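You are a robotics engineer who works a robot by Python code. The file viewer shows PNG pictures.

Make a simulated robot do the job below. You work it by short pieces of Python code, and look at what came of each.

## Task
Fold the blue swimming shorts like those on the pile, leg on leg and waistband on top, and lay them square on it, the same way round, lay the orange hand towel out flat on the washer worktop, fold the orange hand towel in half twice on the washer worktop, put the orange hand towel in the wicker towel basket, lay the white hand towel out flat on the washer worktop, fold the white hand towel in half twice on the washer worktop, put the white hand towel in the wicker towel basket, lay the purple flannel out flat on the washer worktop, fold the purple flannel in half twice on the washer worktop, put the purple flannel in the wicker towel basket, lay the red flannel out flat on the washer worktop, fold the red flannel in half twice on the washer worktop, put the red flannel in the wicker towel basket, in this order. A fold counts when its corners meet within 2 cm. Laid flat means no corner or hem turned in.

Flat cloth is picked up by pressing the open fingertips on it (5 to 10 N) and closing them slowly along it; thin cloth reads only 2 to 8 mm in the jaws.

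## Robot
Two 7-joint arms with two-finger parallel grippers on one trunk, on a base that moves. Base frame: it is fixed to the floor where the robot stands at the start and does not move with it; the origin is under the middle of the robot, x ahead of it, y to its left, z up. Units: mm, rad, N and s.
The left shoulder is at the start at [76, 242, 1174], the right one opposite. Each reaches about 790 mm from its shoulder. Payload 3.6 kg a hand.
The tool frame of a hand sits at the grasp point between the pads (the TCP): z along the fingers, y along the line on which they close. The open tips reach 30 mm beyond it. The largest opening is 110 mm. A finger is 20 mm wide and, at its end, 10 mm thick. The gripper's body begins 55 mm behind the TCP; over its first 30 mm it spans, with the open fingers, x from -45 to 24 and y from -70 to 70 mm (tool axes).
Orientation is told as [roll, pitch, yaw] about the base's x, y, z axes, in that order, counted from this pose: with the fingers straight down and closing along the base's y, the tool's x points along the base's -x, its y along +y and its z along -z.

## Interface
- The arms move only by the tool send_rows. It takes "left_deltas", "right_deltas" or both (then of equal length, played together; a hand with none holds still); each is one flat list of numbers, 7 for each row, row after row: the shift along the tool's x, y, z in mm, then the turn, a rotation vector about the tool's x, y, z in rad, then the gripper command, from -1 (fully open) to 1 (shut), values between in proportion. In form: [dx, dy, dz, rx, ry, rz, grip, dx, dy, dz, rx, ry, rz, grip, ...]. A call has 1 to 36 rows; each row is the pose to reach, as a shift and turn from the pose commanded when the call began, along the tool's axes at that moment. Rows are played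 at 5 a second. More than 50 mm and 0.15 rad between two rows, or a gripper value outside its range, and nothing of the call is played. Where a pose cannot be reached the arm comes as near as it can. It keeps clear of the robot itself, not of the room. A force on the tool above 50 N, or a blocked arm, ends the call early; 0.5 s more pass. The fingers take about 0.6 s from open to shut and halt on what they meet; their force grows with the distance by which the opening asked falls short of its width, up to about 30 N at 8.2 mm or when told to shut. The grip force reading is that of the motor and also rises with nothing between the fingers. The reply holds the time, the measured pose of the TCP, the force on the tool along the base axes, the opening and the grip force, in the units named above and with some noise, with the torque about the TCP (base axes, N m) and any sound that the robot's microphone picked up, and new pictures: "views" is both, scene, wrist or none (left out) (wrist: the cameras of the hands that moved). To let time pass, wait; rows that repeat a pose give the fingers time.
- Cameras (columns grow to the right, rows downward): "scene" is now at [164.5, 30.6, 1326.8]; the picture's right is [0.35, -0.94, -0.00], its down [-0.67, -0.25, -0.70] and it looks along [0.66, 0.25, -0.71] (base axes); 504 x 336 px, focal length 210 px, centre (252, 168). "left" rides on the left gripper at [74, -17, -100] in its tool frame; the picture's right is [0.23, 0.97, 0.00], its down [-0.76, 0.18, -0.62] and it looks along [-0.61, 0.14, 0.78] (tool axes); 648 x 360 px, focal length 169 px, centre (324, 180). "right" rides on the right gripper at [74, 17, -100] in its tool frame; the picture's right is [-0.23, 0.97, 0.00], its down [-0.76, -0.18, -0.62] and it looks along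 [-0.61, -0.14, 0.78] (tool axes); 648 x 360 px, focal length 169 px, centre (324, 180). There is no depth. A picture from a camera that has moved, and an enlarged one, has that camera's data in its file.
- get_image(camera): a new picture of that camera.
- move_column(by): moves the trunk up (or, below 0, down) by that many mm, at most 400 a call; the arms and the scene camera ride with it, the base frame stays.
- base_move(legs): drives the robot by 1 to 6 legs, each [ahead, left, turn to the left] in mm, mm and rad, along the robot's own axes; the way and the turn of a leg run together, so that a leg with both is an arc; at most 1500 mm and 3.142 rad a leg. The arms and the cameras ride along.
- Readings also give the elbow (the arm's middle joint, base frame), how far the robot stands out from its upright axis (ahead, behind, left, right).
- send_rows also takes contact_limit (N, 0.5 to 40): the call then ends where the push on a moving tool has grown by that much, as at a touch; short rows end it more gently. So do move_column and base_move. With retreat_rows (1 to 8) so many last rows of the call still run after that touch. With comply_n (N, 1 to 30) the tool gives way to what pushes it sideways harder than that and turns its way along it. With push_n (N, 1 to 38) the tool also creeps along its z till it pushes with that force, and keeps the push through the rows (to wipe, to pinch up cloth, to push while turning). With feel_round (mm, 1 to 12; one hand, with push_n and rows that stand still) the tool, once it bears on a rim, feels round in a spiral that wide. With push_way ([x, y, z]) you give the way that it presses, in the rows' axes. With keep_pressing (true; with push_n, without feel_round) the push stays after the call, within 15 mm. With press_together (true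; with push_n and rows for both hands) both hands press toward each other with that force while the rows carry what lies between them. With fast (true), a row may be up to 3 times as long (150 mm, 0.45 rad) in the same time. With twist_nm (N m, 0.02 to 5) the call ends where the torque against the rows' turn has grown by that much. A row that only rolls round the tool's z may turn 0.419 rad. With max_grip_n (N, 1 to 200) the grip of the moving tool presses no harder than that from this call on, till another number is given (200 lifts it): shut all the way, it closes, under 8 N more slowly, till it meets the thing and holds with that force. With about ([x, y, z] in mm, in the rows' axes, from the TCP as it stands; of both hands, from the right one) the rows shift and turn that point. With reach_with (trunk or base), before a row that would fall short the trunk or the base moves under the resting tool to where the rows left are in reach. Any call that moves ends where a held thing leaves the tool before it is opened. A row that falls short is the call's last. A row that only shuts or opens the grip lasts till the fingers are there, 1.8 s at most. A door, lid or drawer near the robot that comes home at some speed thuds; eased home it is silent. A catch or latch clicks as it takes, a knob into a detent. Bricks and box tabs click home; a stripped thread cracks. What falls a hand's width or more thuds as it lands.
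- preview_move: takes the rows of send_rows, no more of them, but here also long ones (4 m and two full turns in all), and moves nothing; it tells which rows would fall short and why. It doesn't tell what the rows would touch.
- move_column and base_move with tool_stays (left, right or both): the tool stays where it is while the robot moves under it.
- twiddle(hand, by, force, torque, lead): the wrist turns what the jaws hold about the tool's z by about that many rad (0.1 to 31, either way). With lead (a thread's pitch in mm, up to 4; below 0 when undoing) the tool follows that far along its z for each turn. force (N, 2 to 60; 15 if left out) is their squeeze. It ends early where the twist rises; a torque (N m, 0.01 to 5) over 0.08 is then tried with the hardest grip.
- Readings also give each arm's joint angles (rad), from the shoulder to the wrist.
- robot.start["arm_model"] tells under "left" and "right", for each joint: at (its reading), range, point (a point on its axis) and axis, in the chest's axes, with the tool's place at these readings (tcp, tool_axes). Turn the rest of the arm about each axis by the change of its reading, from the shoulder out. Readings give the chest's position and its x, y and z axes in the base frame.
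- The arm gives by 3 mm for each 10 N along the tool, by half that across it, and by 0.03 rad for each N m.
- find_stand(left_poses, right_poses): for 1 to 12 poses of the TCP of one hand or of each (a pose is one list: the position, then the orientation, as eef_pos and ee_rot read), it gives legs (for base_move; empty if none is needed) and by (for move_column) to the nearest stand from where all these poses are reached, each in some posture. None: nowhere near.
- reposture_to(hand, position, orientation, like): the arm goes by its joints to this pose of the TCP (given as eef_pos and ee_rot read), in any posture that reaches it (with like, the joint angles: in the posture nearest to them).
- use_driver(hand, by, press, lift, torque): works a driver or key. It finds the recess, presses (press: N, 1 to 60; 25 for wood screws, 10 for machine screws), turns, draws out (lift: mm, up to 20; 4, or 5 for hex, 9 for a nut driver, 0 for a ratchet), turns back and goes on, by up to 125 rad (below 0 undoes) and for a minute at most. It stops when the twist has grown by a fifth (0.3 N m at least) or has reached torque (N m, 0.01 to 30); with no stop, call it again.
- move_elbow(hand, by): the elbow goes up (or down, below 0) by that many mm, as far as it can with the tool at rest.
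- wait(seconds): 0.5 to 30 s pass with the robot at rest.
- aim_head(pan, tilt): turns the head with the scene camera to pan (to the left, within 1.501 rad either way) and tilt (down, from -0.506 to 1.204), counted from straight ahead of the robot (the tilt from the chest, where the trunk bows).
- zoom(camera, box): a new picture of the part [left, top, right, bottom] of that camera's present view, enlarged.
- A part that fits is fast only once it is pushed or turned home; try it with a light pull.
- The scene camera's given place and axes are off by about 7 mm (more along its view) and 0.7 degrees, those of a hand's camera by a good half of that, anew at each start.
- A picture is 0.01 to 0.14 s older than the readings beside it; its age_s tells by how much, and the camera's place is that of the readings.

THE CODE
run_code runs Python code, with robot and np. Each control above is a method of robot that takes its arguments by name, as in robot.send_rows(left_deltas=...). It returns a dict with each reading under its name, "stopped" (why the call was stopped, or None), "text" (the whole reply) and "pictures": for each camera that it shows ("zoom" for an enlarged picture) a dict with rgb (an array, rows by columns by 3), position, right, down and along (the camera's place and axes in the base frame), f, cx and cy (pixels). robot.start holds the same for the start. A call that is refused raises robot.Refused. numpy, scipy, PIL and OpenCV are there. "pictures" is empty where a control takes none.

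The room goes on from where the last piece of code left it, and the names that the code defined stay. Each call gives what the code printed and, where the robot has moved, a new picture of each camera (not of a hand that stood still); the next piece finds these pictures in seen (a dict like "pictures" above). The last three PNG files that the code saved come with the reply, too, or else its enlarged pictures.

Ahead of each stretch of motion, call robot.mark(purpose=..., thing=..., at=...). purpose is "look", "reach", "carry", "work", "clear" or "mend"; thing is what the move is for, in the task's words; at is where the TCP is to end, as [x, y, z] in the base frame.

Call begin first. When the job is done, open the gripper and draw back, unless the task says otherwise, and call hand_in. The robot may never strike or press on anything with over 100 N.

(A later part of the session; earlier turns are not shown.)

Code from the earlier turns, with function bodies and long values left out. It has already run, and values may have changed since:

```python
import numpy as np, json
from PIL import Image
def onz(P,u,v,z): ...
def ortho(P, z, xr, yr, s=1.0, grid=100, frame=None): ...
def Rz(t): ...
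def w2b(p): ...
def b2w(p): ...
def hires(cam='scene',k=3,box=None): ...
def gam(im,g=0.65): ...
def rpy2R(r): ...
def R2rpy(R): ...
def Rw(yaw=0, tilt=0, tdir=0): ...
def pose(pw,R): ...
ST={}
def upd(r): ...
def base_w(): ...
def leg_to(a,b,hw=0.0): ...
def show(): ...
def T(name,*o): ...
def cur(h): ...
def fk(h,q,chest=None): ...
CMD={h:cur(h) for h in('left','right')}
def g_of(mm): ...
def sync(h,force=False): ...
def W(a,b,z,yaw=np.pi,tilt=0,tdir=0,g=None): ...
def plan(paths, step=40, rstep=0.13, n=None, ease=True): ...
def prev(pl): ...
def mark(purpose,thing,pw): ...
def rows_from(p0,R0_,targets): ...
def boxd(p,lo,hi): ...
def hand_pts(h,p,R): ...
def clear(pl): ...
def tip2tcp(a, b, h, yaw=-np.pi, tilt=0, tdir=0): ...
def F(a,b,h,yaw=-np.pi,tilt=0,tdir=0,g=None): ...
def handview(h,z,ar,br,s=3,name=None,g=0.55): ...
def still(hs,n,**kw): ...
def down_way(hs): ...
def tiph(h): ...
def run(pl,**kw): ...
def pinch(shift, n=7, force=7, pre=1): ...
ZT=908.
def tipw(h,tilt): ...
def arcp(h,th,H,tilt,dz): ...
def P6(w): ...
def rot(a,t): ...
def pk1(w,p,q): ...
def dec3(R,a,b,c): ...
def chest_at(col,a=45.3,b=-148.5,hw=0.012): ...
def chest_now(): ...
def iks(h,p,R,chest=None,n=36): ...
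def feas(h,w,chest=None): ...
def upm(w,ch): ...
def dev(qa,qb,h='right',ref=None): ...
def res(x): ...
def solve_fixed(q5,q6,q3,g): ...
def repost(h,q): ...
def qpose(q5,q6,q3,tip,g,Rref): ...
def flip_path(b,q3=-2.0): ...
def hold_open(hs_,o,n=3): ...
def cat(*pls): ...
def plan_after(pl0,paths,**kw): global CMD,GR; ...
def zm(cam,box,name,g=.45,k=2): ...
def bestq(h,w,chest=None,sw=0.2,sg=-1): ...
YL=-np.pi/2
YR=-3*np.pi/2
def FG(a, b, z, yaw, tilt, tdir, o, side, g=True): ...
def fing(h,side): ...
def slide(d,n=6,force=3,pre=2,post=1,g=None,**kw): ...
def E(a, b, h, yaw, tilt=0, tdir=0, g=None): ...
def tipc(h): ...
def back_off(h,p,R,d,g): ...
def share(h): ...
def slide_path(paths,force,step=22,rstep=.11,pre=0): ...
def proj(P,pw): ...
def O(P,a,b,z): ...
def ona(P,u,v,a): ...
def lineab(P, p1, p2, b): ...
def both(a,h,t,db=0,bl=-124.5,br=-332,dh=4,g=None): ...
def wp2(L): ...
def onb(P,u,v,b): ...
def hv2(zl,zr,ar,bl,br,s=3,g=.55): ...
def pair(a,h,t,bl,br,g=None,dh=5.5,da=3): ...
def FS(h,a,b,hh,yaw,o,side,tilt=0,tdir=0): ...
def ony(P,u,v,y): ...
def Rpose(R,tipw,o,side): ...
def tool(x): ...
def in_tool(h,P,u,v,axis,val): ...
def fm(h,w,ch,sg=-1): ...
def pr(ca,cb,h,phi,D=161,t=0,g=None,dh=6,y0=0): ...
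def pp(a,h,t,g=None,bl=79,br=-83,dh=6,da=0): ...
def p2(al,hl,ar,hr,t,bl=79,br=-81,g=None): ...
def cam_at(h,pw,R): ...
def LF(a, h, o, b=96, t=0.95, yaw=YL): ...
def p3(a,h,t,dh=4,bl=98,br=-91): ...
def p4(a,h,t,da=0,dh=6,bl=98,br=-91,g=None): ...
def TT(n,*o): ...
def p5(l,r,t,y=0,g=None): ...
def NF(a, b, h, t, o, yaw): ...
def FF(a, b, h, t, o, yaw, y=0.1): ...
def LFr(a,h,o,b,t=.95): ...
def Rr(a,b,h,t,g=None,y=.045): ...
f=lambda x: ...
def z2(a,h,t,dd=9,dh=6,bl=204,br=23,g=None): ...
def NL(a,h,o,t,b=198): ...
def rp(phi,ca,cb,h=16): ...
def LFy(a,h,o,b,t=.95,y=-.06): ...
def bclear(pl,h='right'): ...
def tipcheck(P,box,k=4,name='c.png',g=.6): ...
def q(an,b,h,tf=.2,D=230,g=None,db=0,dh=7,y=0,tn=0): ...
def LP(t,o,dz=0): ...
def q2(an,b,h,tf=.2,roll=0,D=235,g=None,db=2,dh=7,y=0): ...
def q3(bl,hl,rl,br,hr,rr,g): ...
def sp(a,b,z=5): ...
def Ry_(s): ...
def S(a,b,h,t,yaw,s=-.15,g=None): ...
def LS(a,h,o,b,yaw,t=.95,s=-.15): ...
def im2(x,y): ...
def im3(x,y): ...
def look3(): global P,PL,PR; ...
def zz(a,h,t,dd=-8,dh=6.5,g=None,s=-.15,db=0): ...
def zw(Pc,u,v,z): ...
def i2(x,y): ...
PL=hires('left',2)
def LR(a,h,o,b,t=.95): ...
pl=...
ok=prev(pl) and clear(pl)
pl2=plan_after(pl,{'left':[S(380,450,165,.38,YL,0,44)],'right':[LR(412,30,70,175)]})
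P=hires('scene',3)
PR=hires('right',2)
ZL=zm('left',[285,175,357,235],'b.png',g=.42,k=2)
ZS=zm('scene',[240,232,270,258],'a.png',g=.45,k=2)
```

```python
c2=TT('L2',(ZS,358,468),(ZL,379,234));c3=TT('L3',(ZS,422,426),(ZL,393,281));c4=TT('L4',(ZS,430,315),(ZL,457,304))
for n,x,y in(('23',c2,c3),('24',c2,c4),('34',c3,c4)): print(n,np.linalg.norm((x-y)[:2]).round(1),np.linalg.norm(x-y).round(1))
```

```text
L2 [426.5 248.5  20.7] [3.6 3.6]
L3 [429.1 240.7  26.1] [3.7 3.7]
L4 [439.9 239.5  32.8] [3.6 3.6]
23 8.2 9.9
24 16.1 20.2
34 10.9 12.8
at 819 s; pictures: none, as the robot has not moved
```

```python
mark('work','purple flannel',[410,176,ZT+75])
slide_path({'right':[LR(414,34,70,175)]},3.5,step=14,pre=4)
show();print(f(fing('right',1)))
P=hires('scene',3);gam(ortho(P,ZT+9,(310,530),(90,280),s=5,grid=50,frame=w2b),.55).save('a.png')
ZL=zm('left',[230,160,350,240],'b.png',g=.42,k=2)
```

```text
12 rows: every row is in reach
t 821.6 stopped None base [ 5.11940e+01  2.44197e+02 -1.50000e-02] chest [  59.  244. 1426.] pitch 0.017 travel [-539.0, 224.0]
left [ 369.1  450.4 1102. ] z [ 0.37 -0.   -0.93] y [ 0.93 -0.    0.37] F [ 0.4 -0.2  0.1] open 43.5 gf 0.0 elb [ 236.  732. 1308.] q [0.911, 1.005, -1.482, 2.431, 1.145, -1.78, 0.44]
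right [410.2 176.4 983.5] z [ 0.82  0.   -0.58] y [-0.58 -0.   -0.82] F [ 1.2 -0.2  3.1] open 69.1 gf 0.1 elb [ 121.  -78. 1127.] q [0.126, 0.34, -1.112, 1.813, -0.26, -1.405, 0.134]
[414.7 176.4  30. ]
at 822 s; pictures: scene, right, a.png, b.png
```

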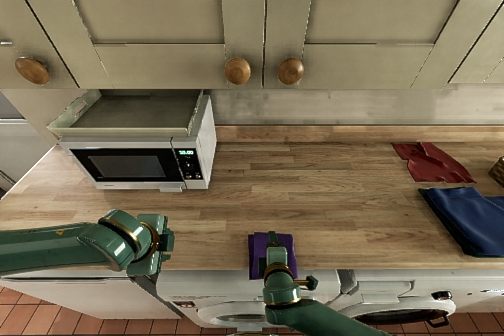

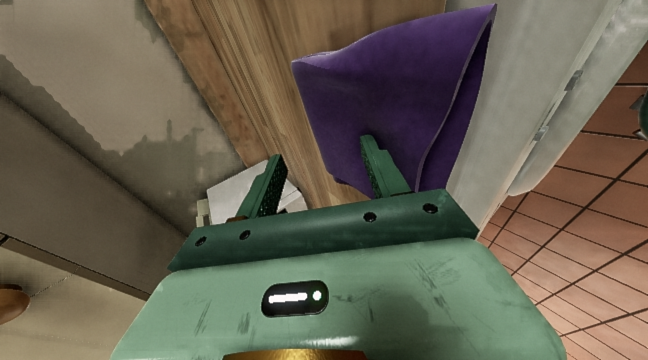

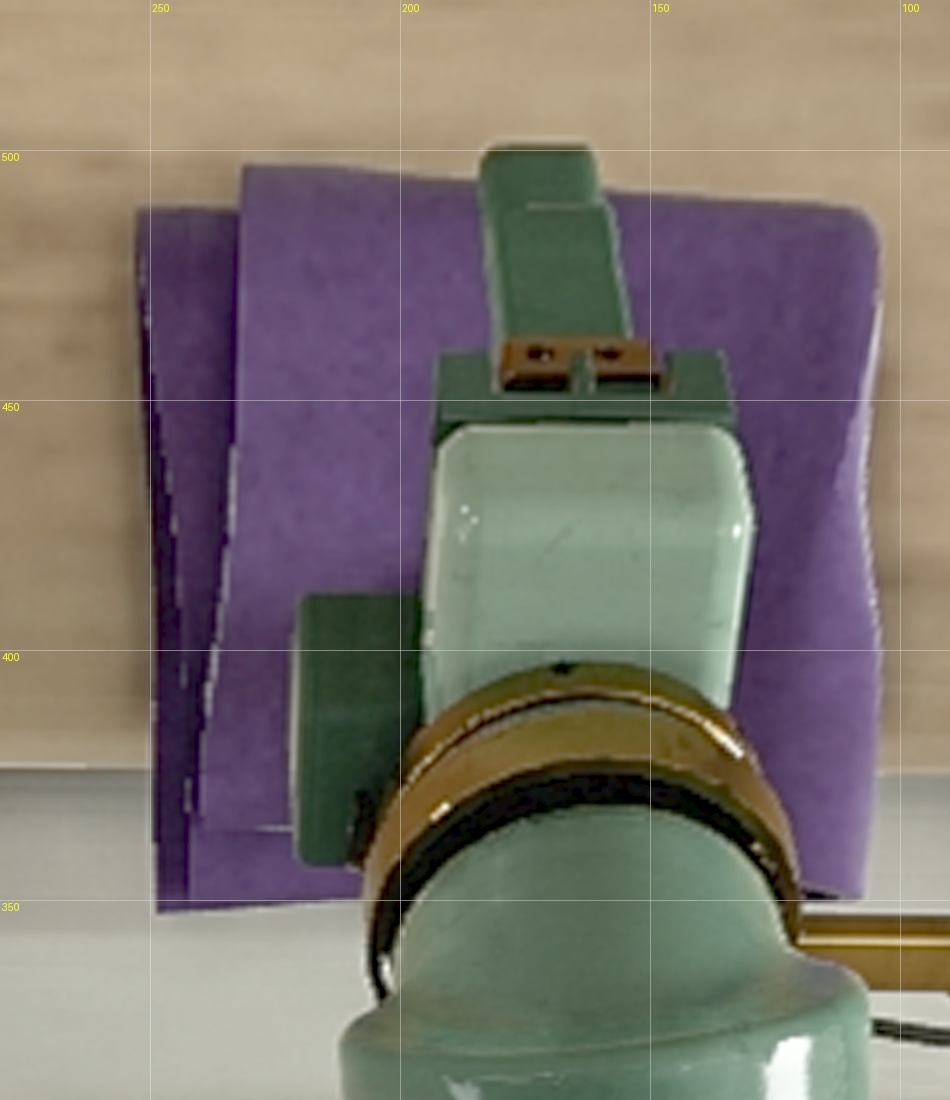

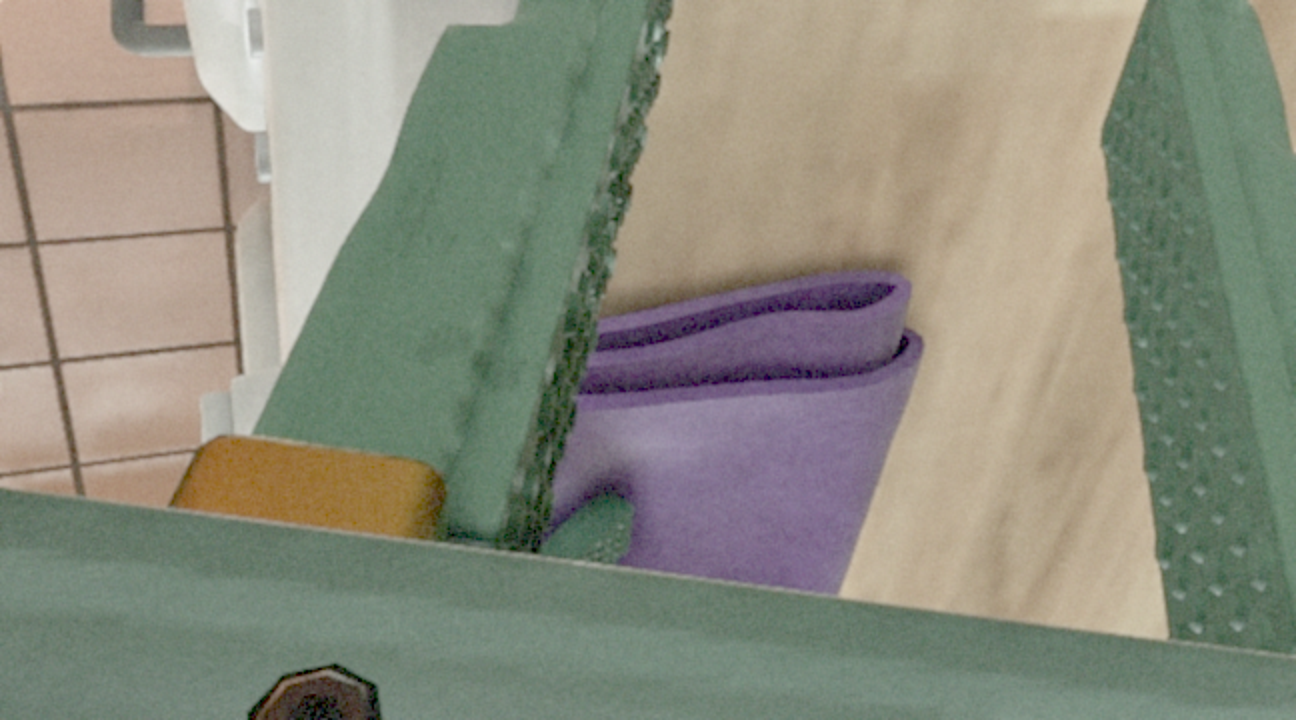

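```python
mark('reach','purple flannel',[380,192,ZT+10])
BG=192
pl=plan({'right':[LR(410,44,72,176),LR(360,42,78,182),LR(326,10,84,188),LR(330,-28,88,BG),LR(355,-42,88,BG),LR(380,-41,88,BG)]},step=24)
if prev(pl) and clear(pl): run(pl)
show();print(f(fing('right',1)))
PR=hires('right',2);gam(PR['rgb'][0:500,400:1100],.5).resize((1400,1000),Image.BICUBIC).save('c.png')
P=hires('scene',3);gam(ortho(P,ZT+9,(310,530),(90,280),s=5,grid=50,frame=w2b),.55).save('a.png')
```

```text
10 rows: every row is in reach
clearances {}
t 823.9 stopped None base [ 5.11640e+01  2.44102e+02 -1.50000e-02] chest [  59.  244. 1426.] pitch 0.017 travel [-539.0, 224.0]
left [ 369.   450.3 1102. ] z [ 0.37 -0.   -0.93] y [ 0.93 -0.    0.37] F [ 0.4 -0.1  0.3] open 43.5 gf 0.0 elb [ 236.  732. 1308.] q [0.911, 1.005, -1.482, 2.431, 1.145, -1.78, 0.44]
right [380.9 191.7 919.6] z [ 0.81 -0.   -0.58] y [-0.58  0.   -0.81] F [ 0.4 -0.1  0.4] open 88.1 gf 0.0 elb [ 108.  -56. 1120.] q [0.087, 0.271, -1.183, 1.58, -0.445, -1.302, 0.297]
[379.6 191.7 -41.7]
at 824 s; pictures: scene, right, c.png, a.png
```

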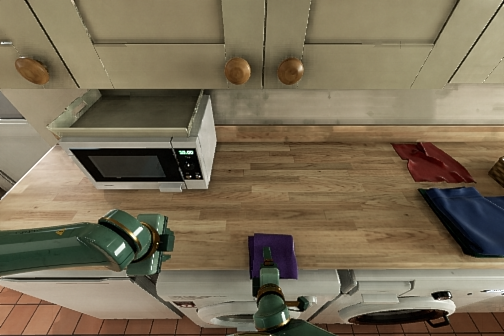

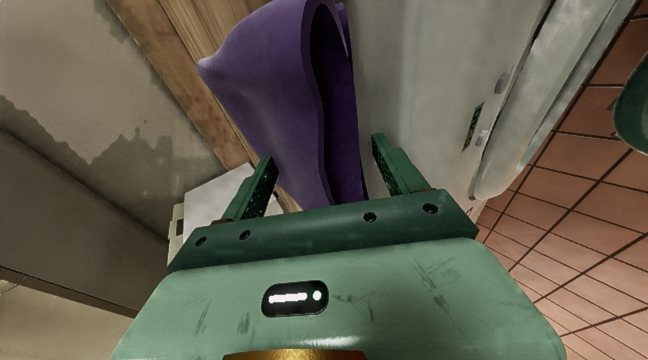

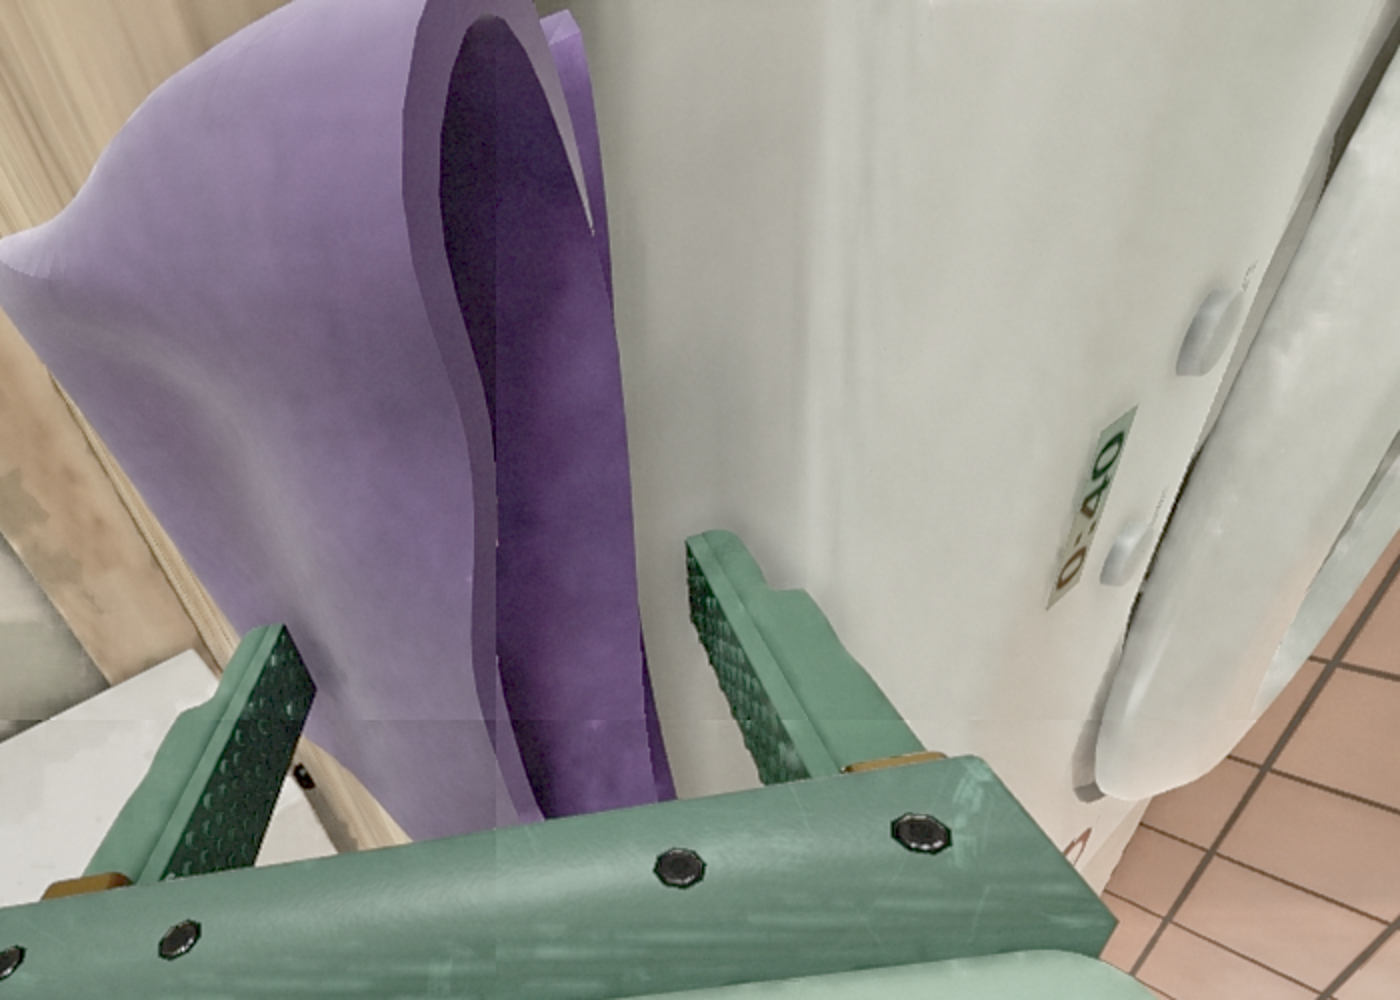

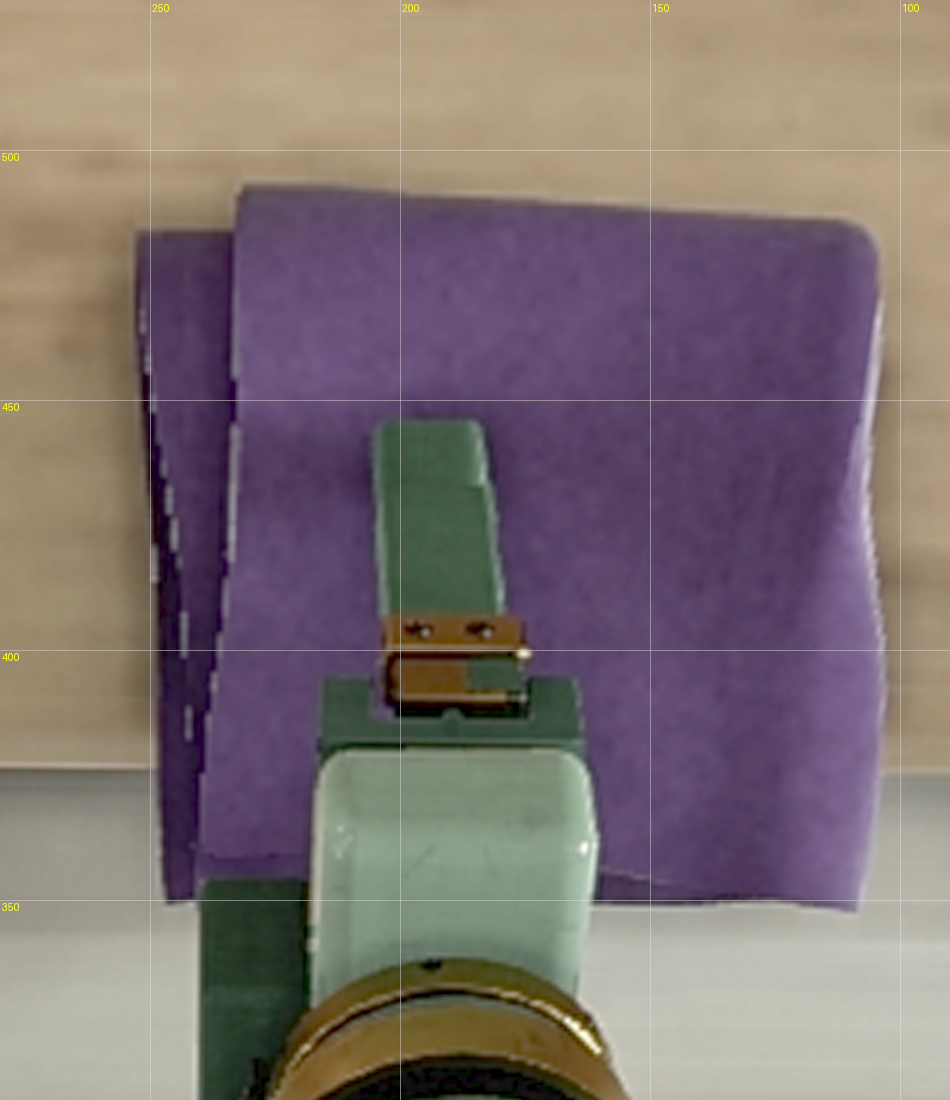

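```python
Rp=[(380,-30),(378,-18),(374,-5),(371,7),(368,15)]
oo=[86,84,80,74,68]
pl=plan({'right':[LR(a,h,o,BG) for (a,h),o in zip(Rp,oo)]},step=9)
if prev(pl): run(pl)
show()
PR=hires('right',2);gam(PR['rgb'][0:500,400:1100],.45).resize((1400,1000),Image.BICUBIC).save('c.png')
P=hires('scene',3);gam(ortho(P,ZT+9,(310,530),(90,280),s=5,grid=50,frame=w2b),.55).save('a.png')
ZL=zm('left',[220,150,340,230],'b.png',g=.42,k=2)
```

```text
8 rows: every row is in reach
t 826.1 stopped None base [ 5.11940e+01  2.44197e+02 -1.50000e-02] chest [  59.  244. 1426.] pitch 0.017 travel [-539.0, 224.0]
left [ 369.   450.3 1102.1] z [ 0.37 -0.   -0.93] y [ 0.93 -0.    0.37] F [ 0.4 -0.1  0.3] open 43.5 gf 0.0 elb [ 236.  732. 1308.] q [0.911, 1.005, -1.482, 2.431, 1.145, -1.78, 0.44]
right [363.9 191.9 967.6] z [ 0.81 -0.   -0.58] y [-0.58  0.   -0.81] F [ 0.3 -0.2  0.5] open 67.2 gf 0.2 elb [  93.  -69. 1122.] q [0.035, 0.316, -1.168, 1.805, -0.37, -1.44, 0.213]
at 826 s; pictures: scene, right, c.png, a.png, b.png
```

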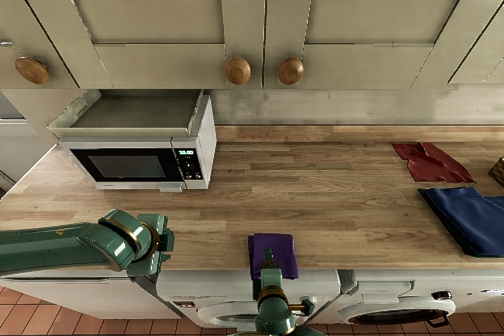

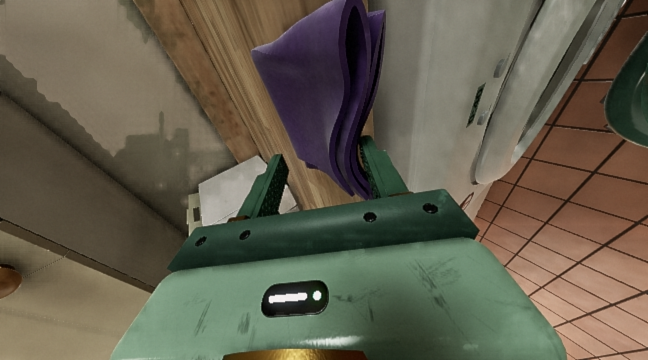

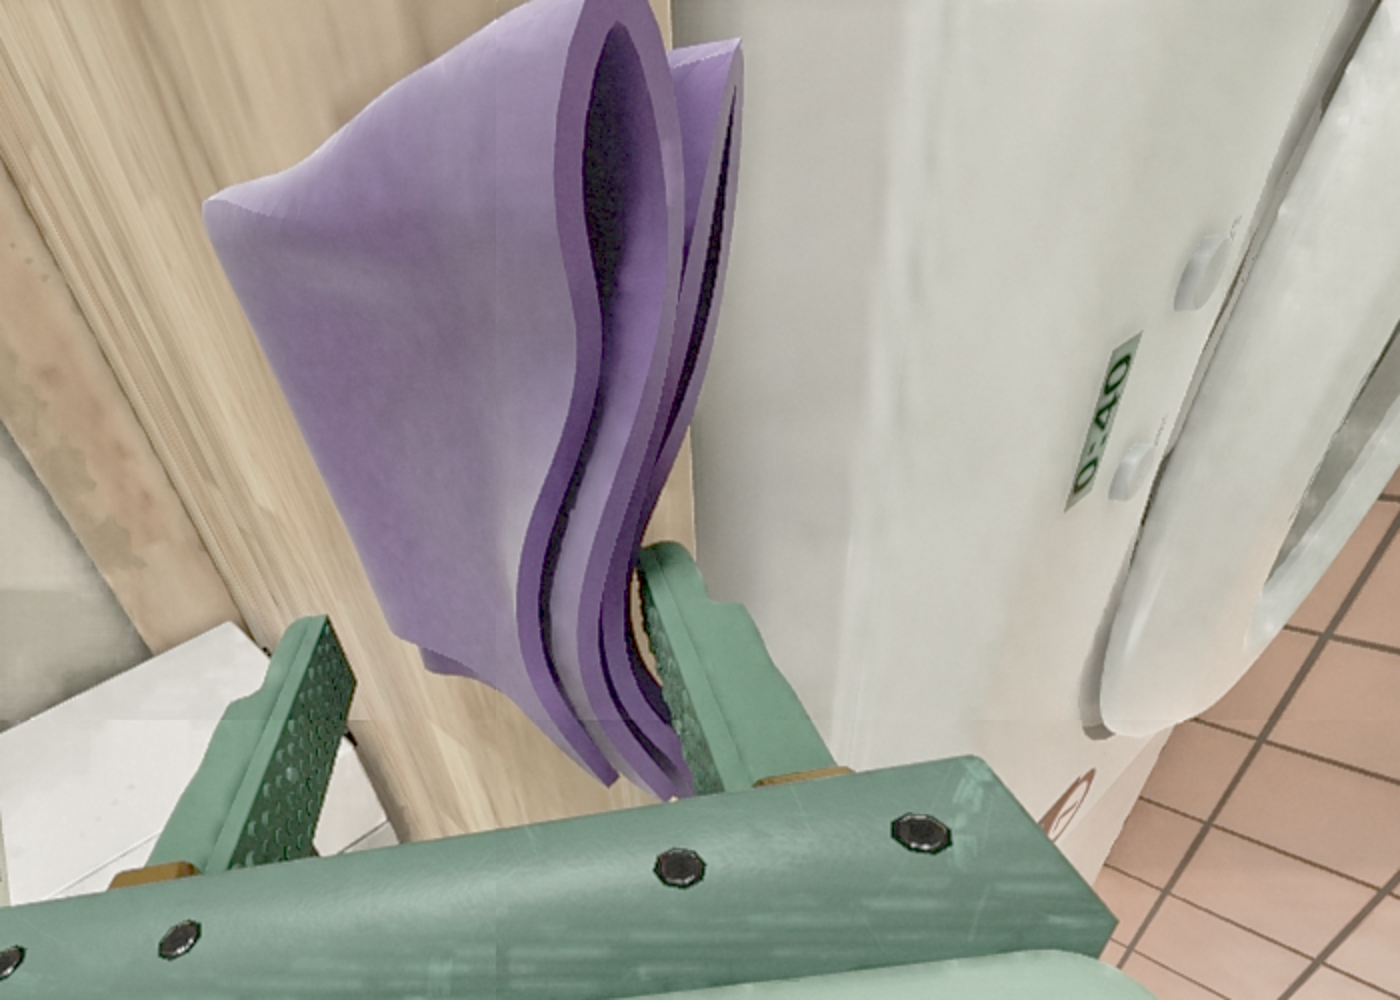

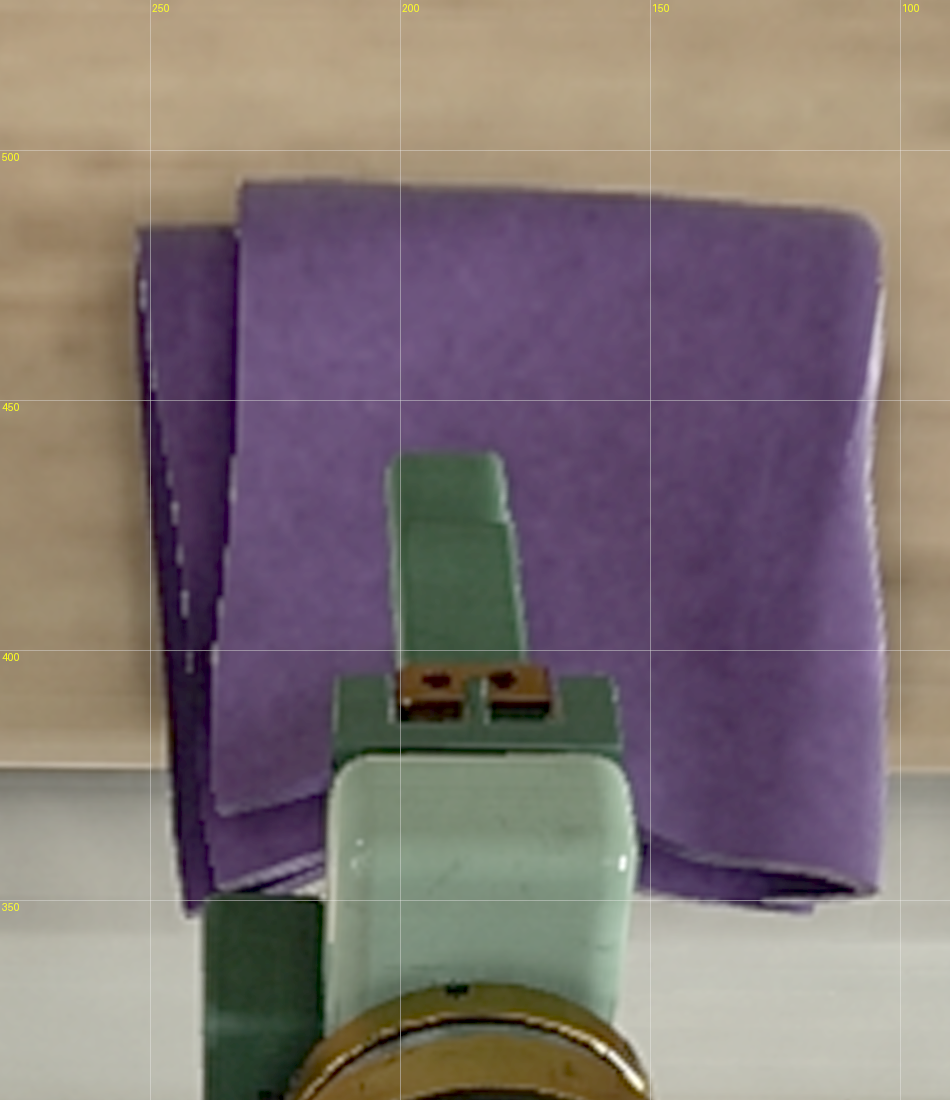

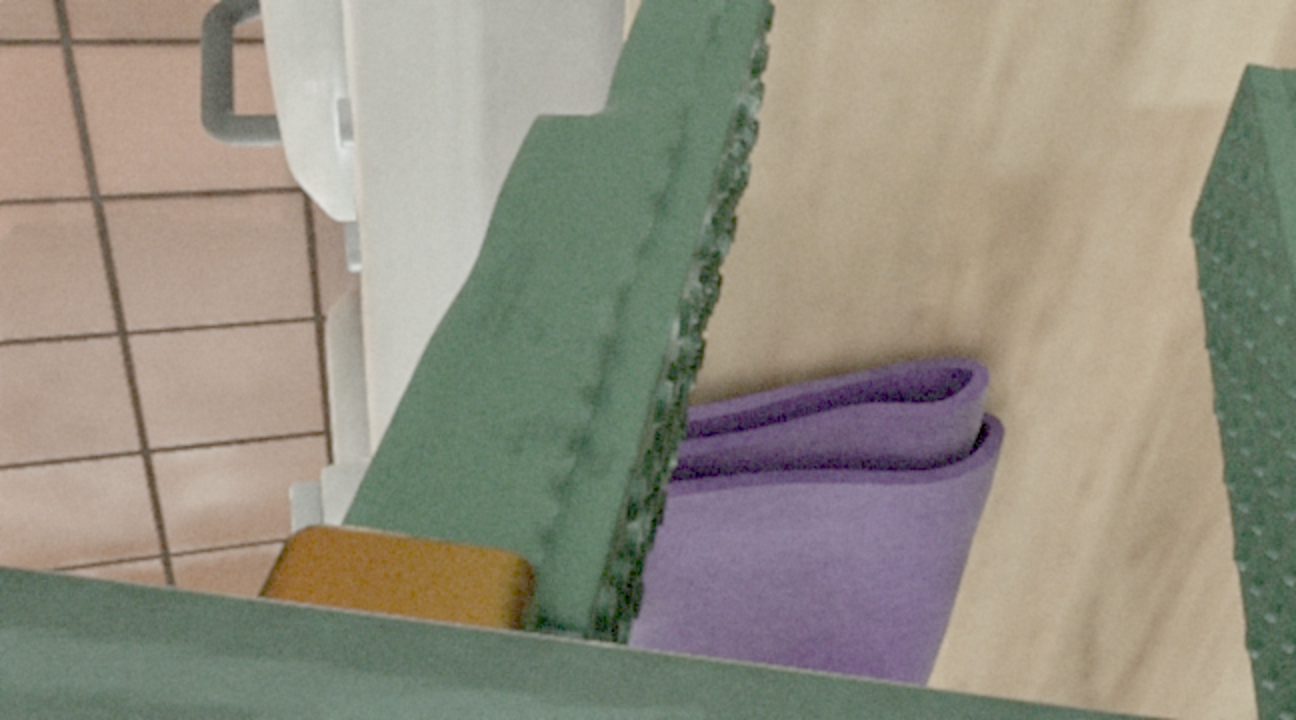

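```python
ZR=zm('right',[320,115,390,205],'c.png',g=.4,k=2)
def i4(x,y): return 400+x/2,y/2
for n,pts in dict(L1=[(655,510),(636,560),(630,600),(640,660),(665,700)],L4=[(560,520),(540,600),(550,680)],pad=[(640,548),(648,610)]).items():
    for x,y in pts: print(n,(x,y),[in_tool('right',PR,*i4(x,y),0,xx)[0].tolist() for xx in (10,0,-10)])
```

```text
L1 (655, 510) [[10.0, 38.8, 48.3], [0.0, 42.2, 71.4], [-10.0, 45.6, 94.5]]
L1 (636, 560) [[10.0, 31.0, 26.5], [0.0, 33.2, 46.2], [-10.0, 35.3, 65.9]]
L1 (630, 600) [[10.0, 27.4, 11.4], [0.0, 29.0, 28.7], [-10.0, 30.7, 46.1]]
L1 (640, 660) [[10.0, 26.0, -8.0], [0.0, 27.4, 6.3], [-10.0, 28.8, 20.5]]
L1 (665, 700) [[10.0, 27.8, -19.4], [0.0, 29.5, -6.8], [-10.0, 31.1, 5.7]]
L4 (560, 520) [[10.0, 17.7, 54.5], [0.0, 17.8, 78.6], [-10.0, 17.9, 102.7]]
L4 (540, 600) [[10.0, 11.0, 18.4], [0.0, 10.0, 36.8], [-10.0, 9.1, 55.2]]
L4 (550, 680) [[10.0, 11.2, -8.8], [0.0, 10.3, 5.4], [-10.0, 9.4, 19.5]]
pad (640, 548) [[10.0, 32.6, 31.3], [0.0, 35.0, 51.8], [-10.0, 37.4, 72.2]]
pad (648, 610) [[10.0, 29.9, 6.7], [0.0, 31.9, 23.3], [-10.0, 33.9, 39.9]]
at 826 s; pictures: c.png
```

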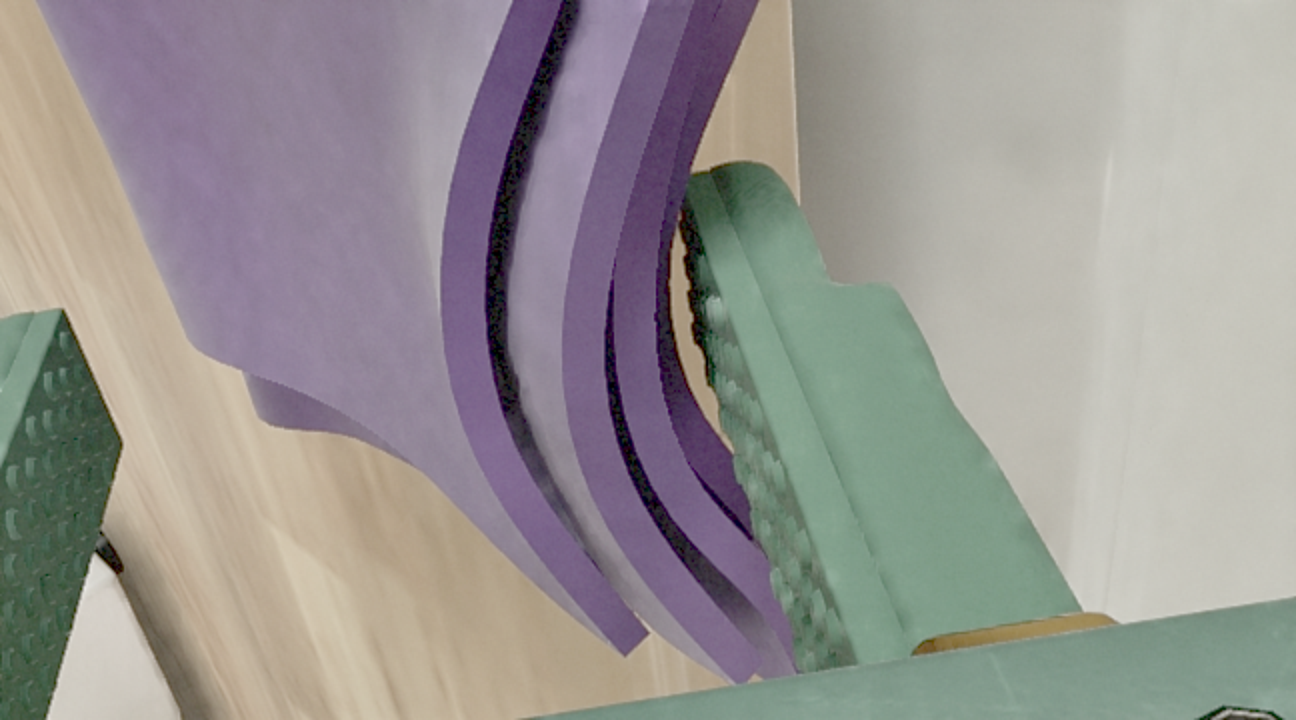

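```python
mark('look','purple flannel',[369,450,ZT+194])
run({'left':[(CMD['left'][0],CMD['left'][1],g_of(4))]})
ZL=zm('left',[240,165,312,215],'b.png',g=.42,k=2)
```

```text
at 827 s; pictures: scene, left, b.png
```

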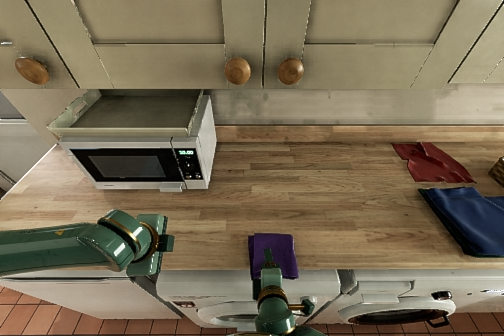

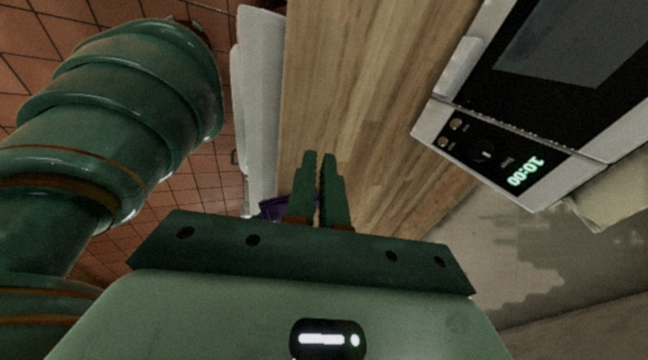

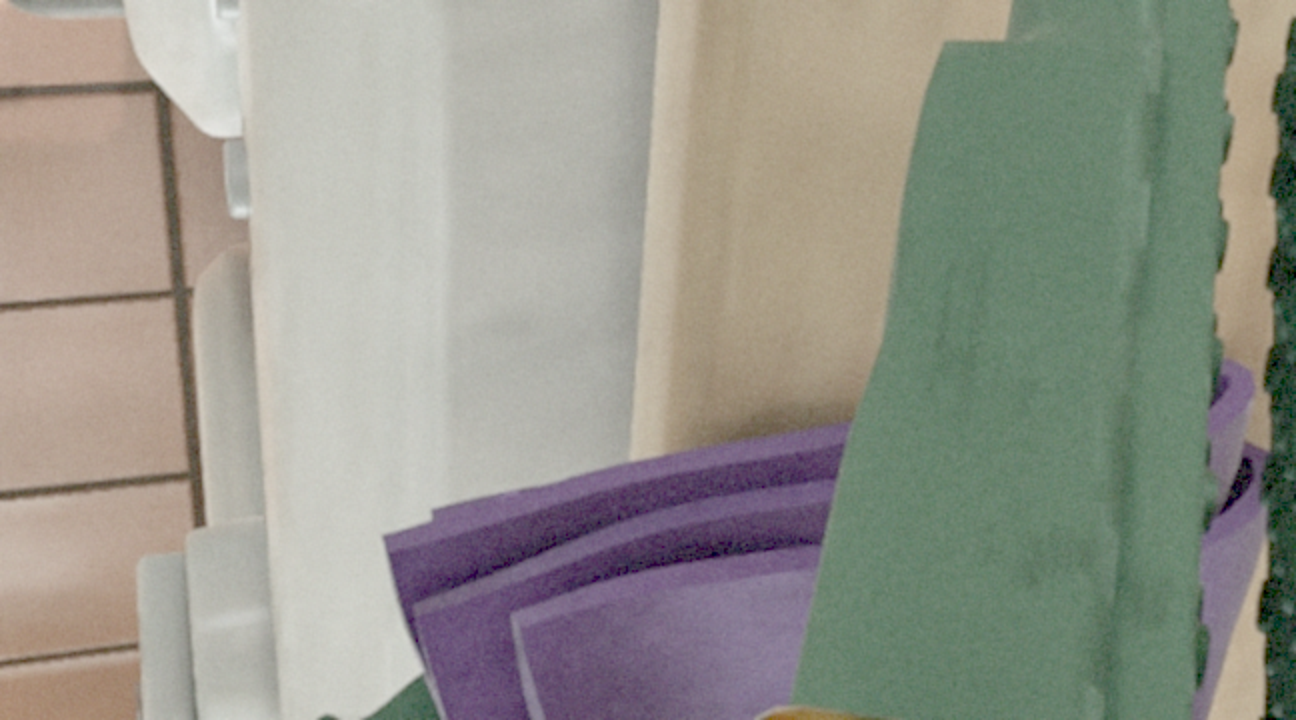

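```python
mark('reach','purple flannel',[347,192,ZT+38])
pl=plan({'right':[LR(368,15,46,BG),LR(368,15,26,BG),LR(368,15,11,BG)]},step=9)
p_,R_,g_=pl['right'][-1];pl['right']+= [(p_,R_,1.0)]
run(pl);print(ST['right_opening'],ST['right_finger_force'],tipc('right'))
PR=hires('right',2);gam(PR['rgb'][0:500,400:1100],.45).resize((1400,1000),Image.BICUBIC).save('c.png')
P=hires('scene',3);gam(ortho(P,ZT+9,(310,530),(90,280),s=5,grid=50,frame=w2b),.55).save('a.png')
ZL=zm('left',[240,165,312,215],'b.png',g=.42,k=2)
```

```text
9.8 29.9 [370.8 191.7  19.6]
at 829 s; pictures: scene, right, c.png, a.png, b.png
```

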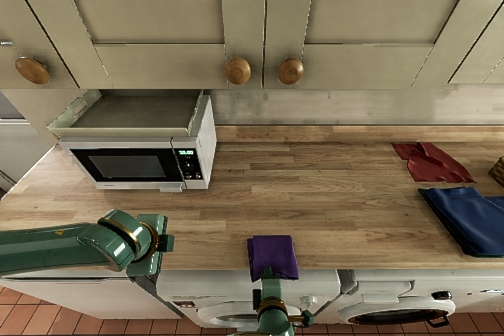

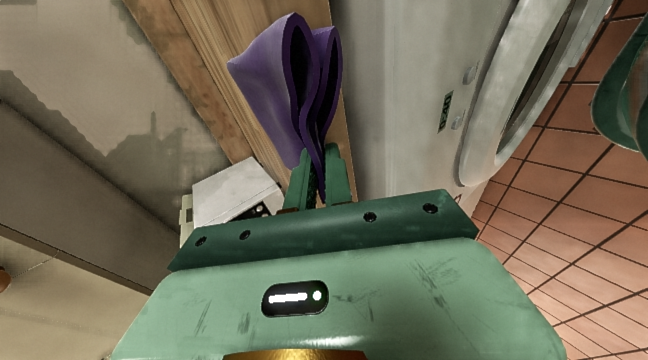

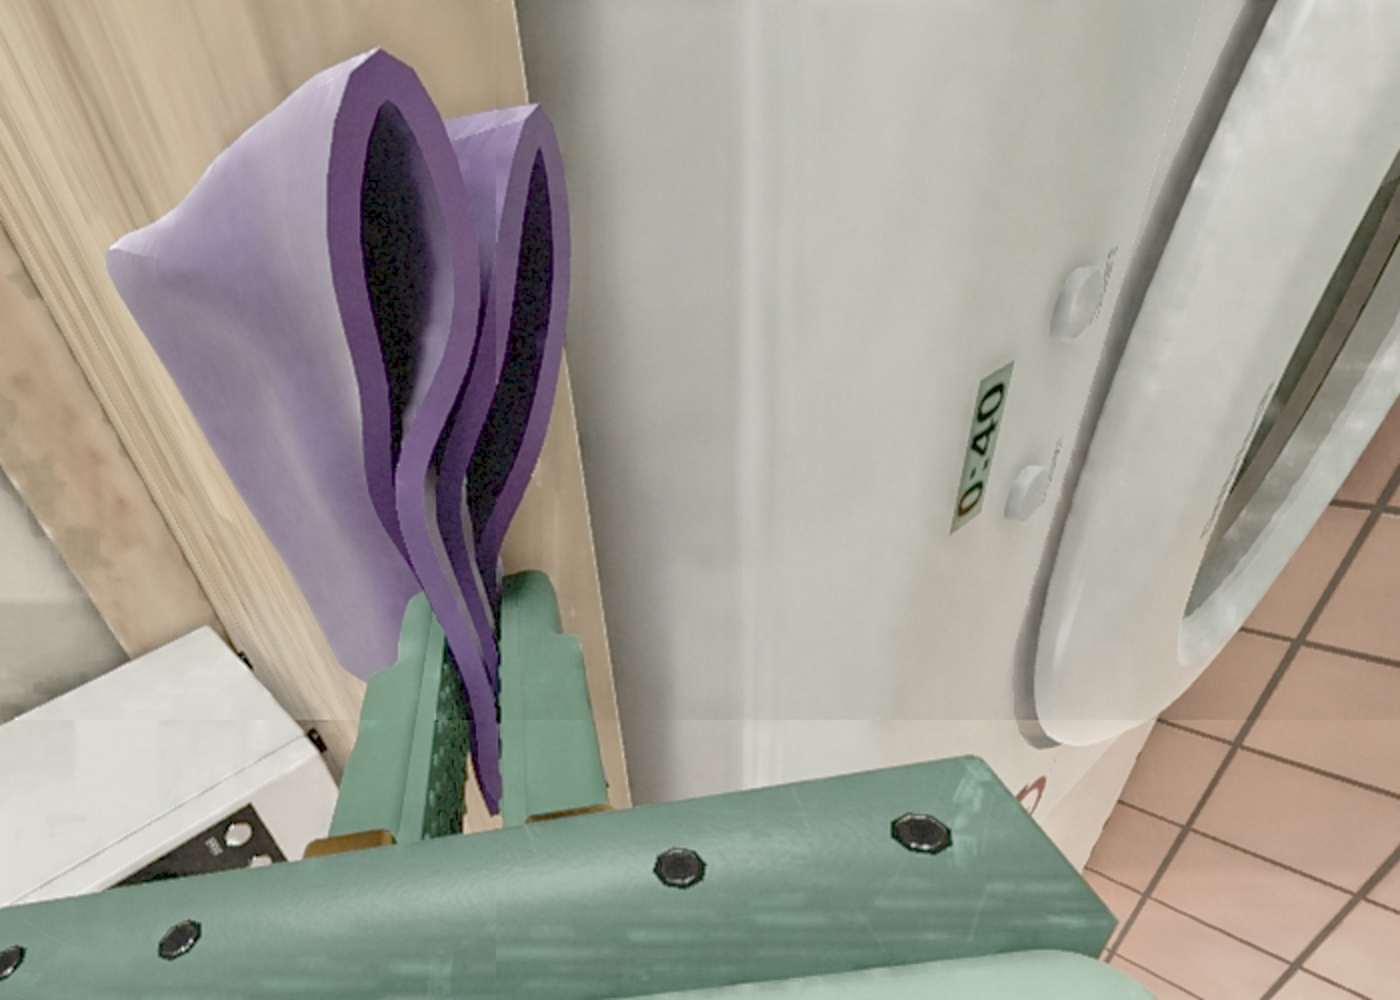

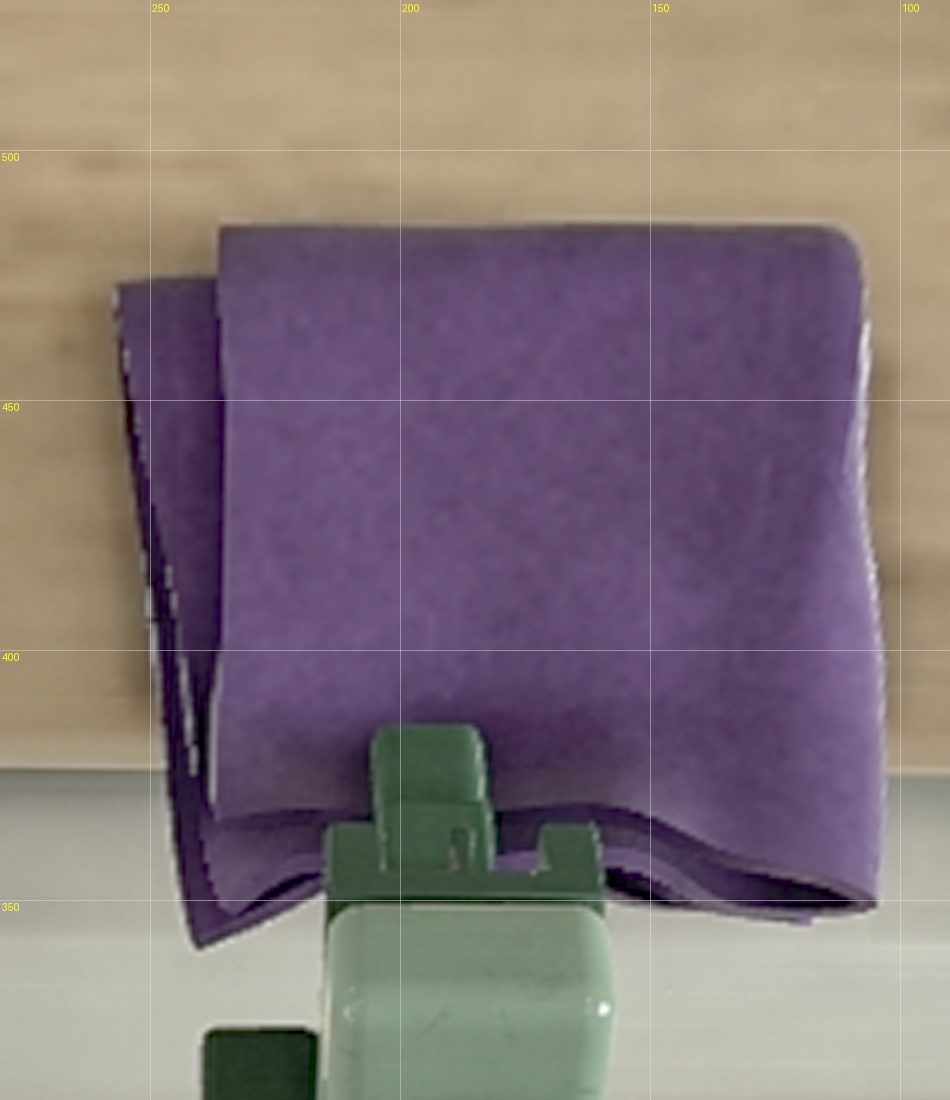

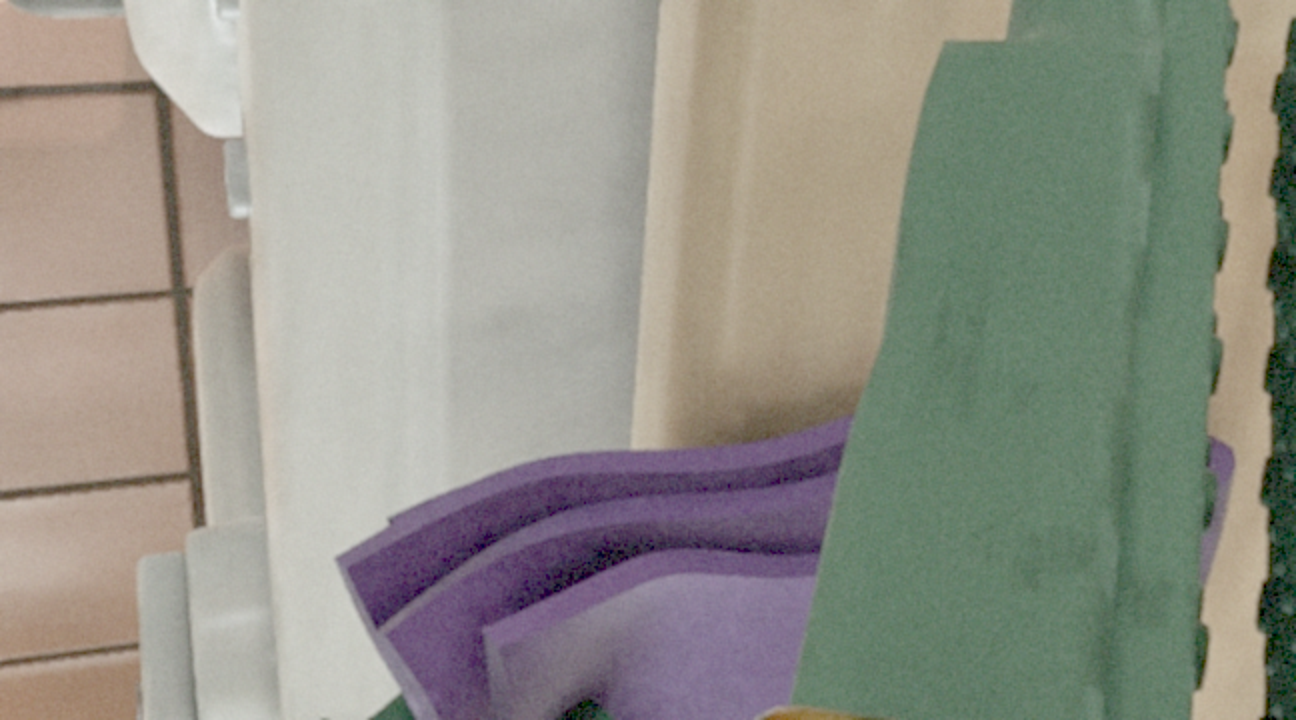

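```python
mark('carry','purple flannel',[600,-899,ZT+95])
bw=base_w()
pl=plan({'right':[E(392,190,55,YR,.85,0),E(425,160,135,YR,.66,0),E(440,80,225,YR+.02,.54,.02),Rr(440,bw[1]-240,262,.52)]},step=34)
if prev(pl) and clear(pl): run(pl)
show()
PR=hires('right',2);gam(PR['rgb'],.45).save('c.png')
P=hires('scene',3);gam(P['rgb'][400:1008,750:1400],.55).resize((1300,1216),Image.BICUBIC).save('a.png')
```

```text
12 rows: every row is in reach
clearances {}
t 832.5 stopped None base [ 5.11940e+01  2.44197e+02 -1.50000e-02] chest [  60.  244. 1426.] pitch 0.018 travel [-539.0, 224.0]
left [ 369.   450.  1102.1] z [ 0.37 -0.   -0.93] y [ 0.93 -0.    0.37] F [ 0.6 -0.1  0.1] open 4.7 gf 0.0 elb [ 236.  732. 1308.] q [0.911, 1.005, -1.482, 2.431, 1.147, -1.784, 0.442]
right [ 425.1    3.4 1196.7] z [ 0.49  0.02 -0.87] y [-0.87 -0.03 -0.5 ] F [ 0.6 -0.3 -0.1] open 9.6 gf 29.4 elb [ 195. -234. 1257.] q [0.527, 0.904, -0.639, 2.438, 1.429, -2.119, 0.131]
at 833 s; pictures: scene, right, c.png, a.png
```

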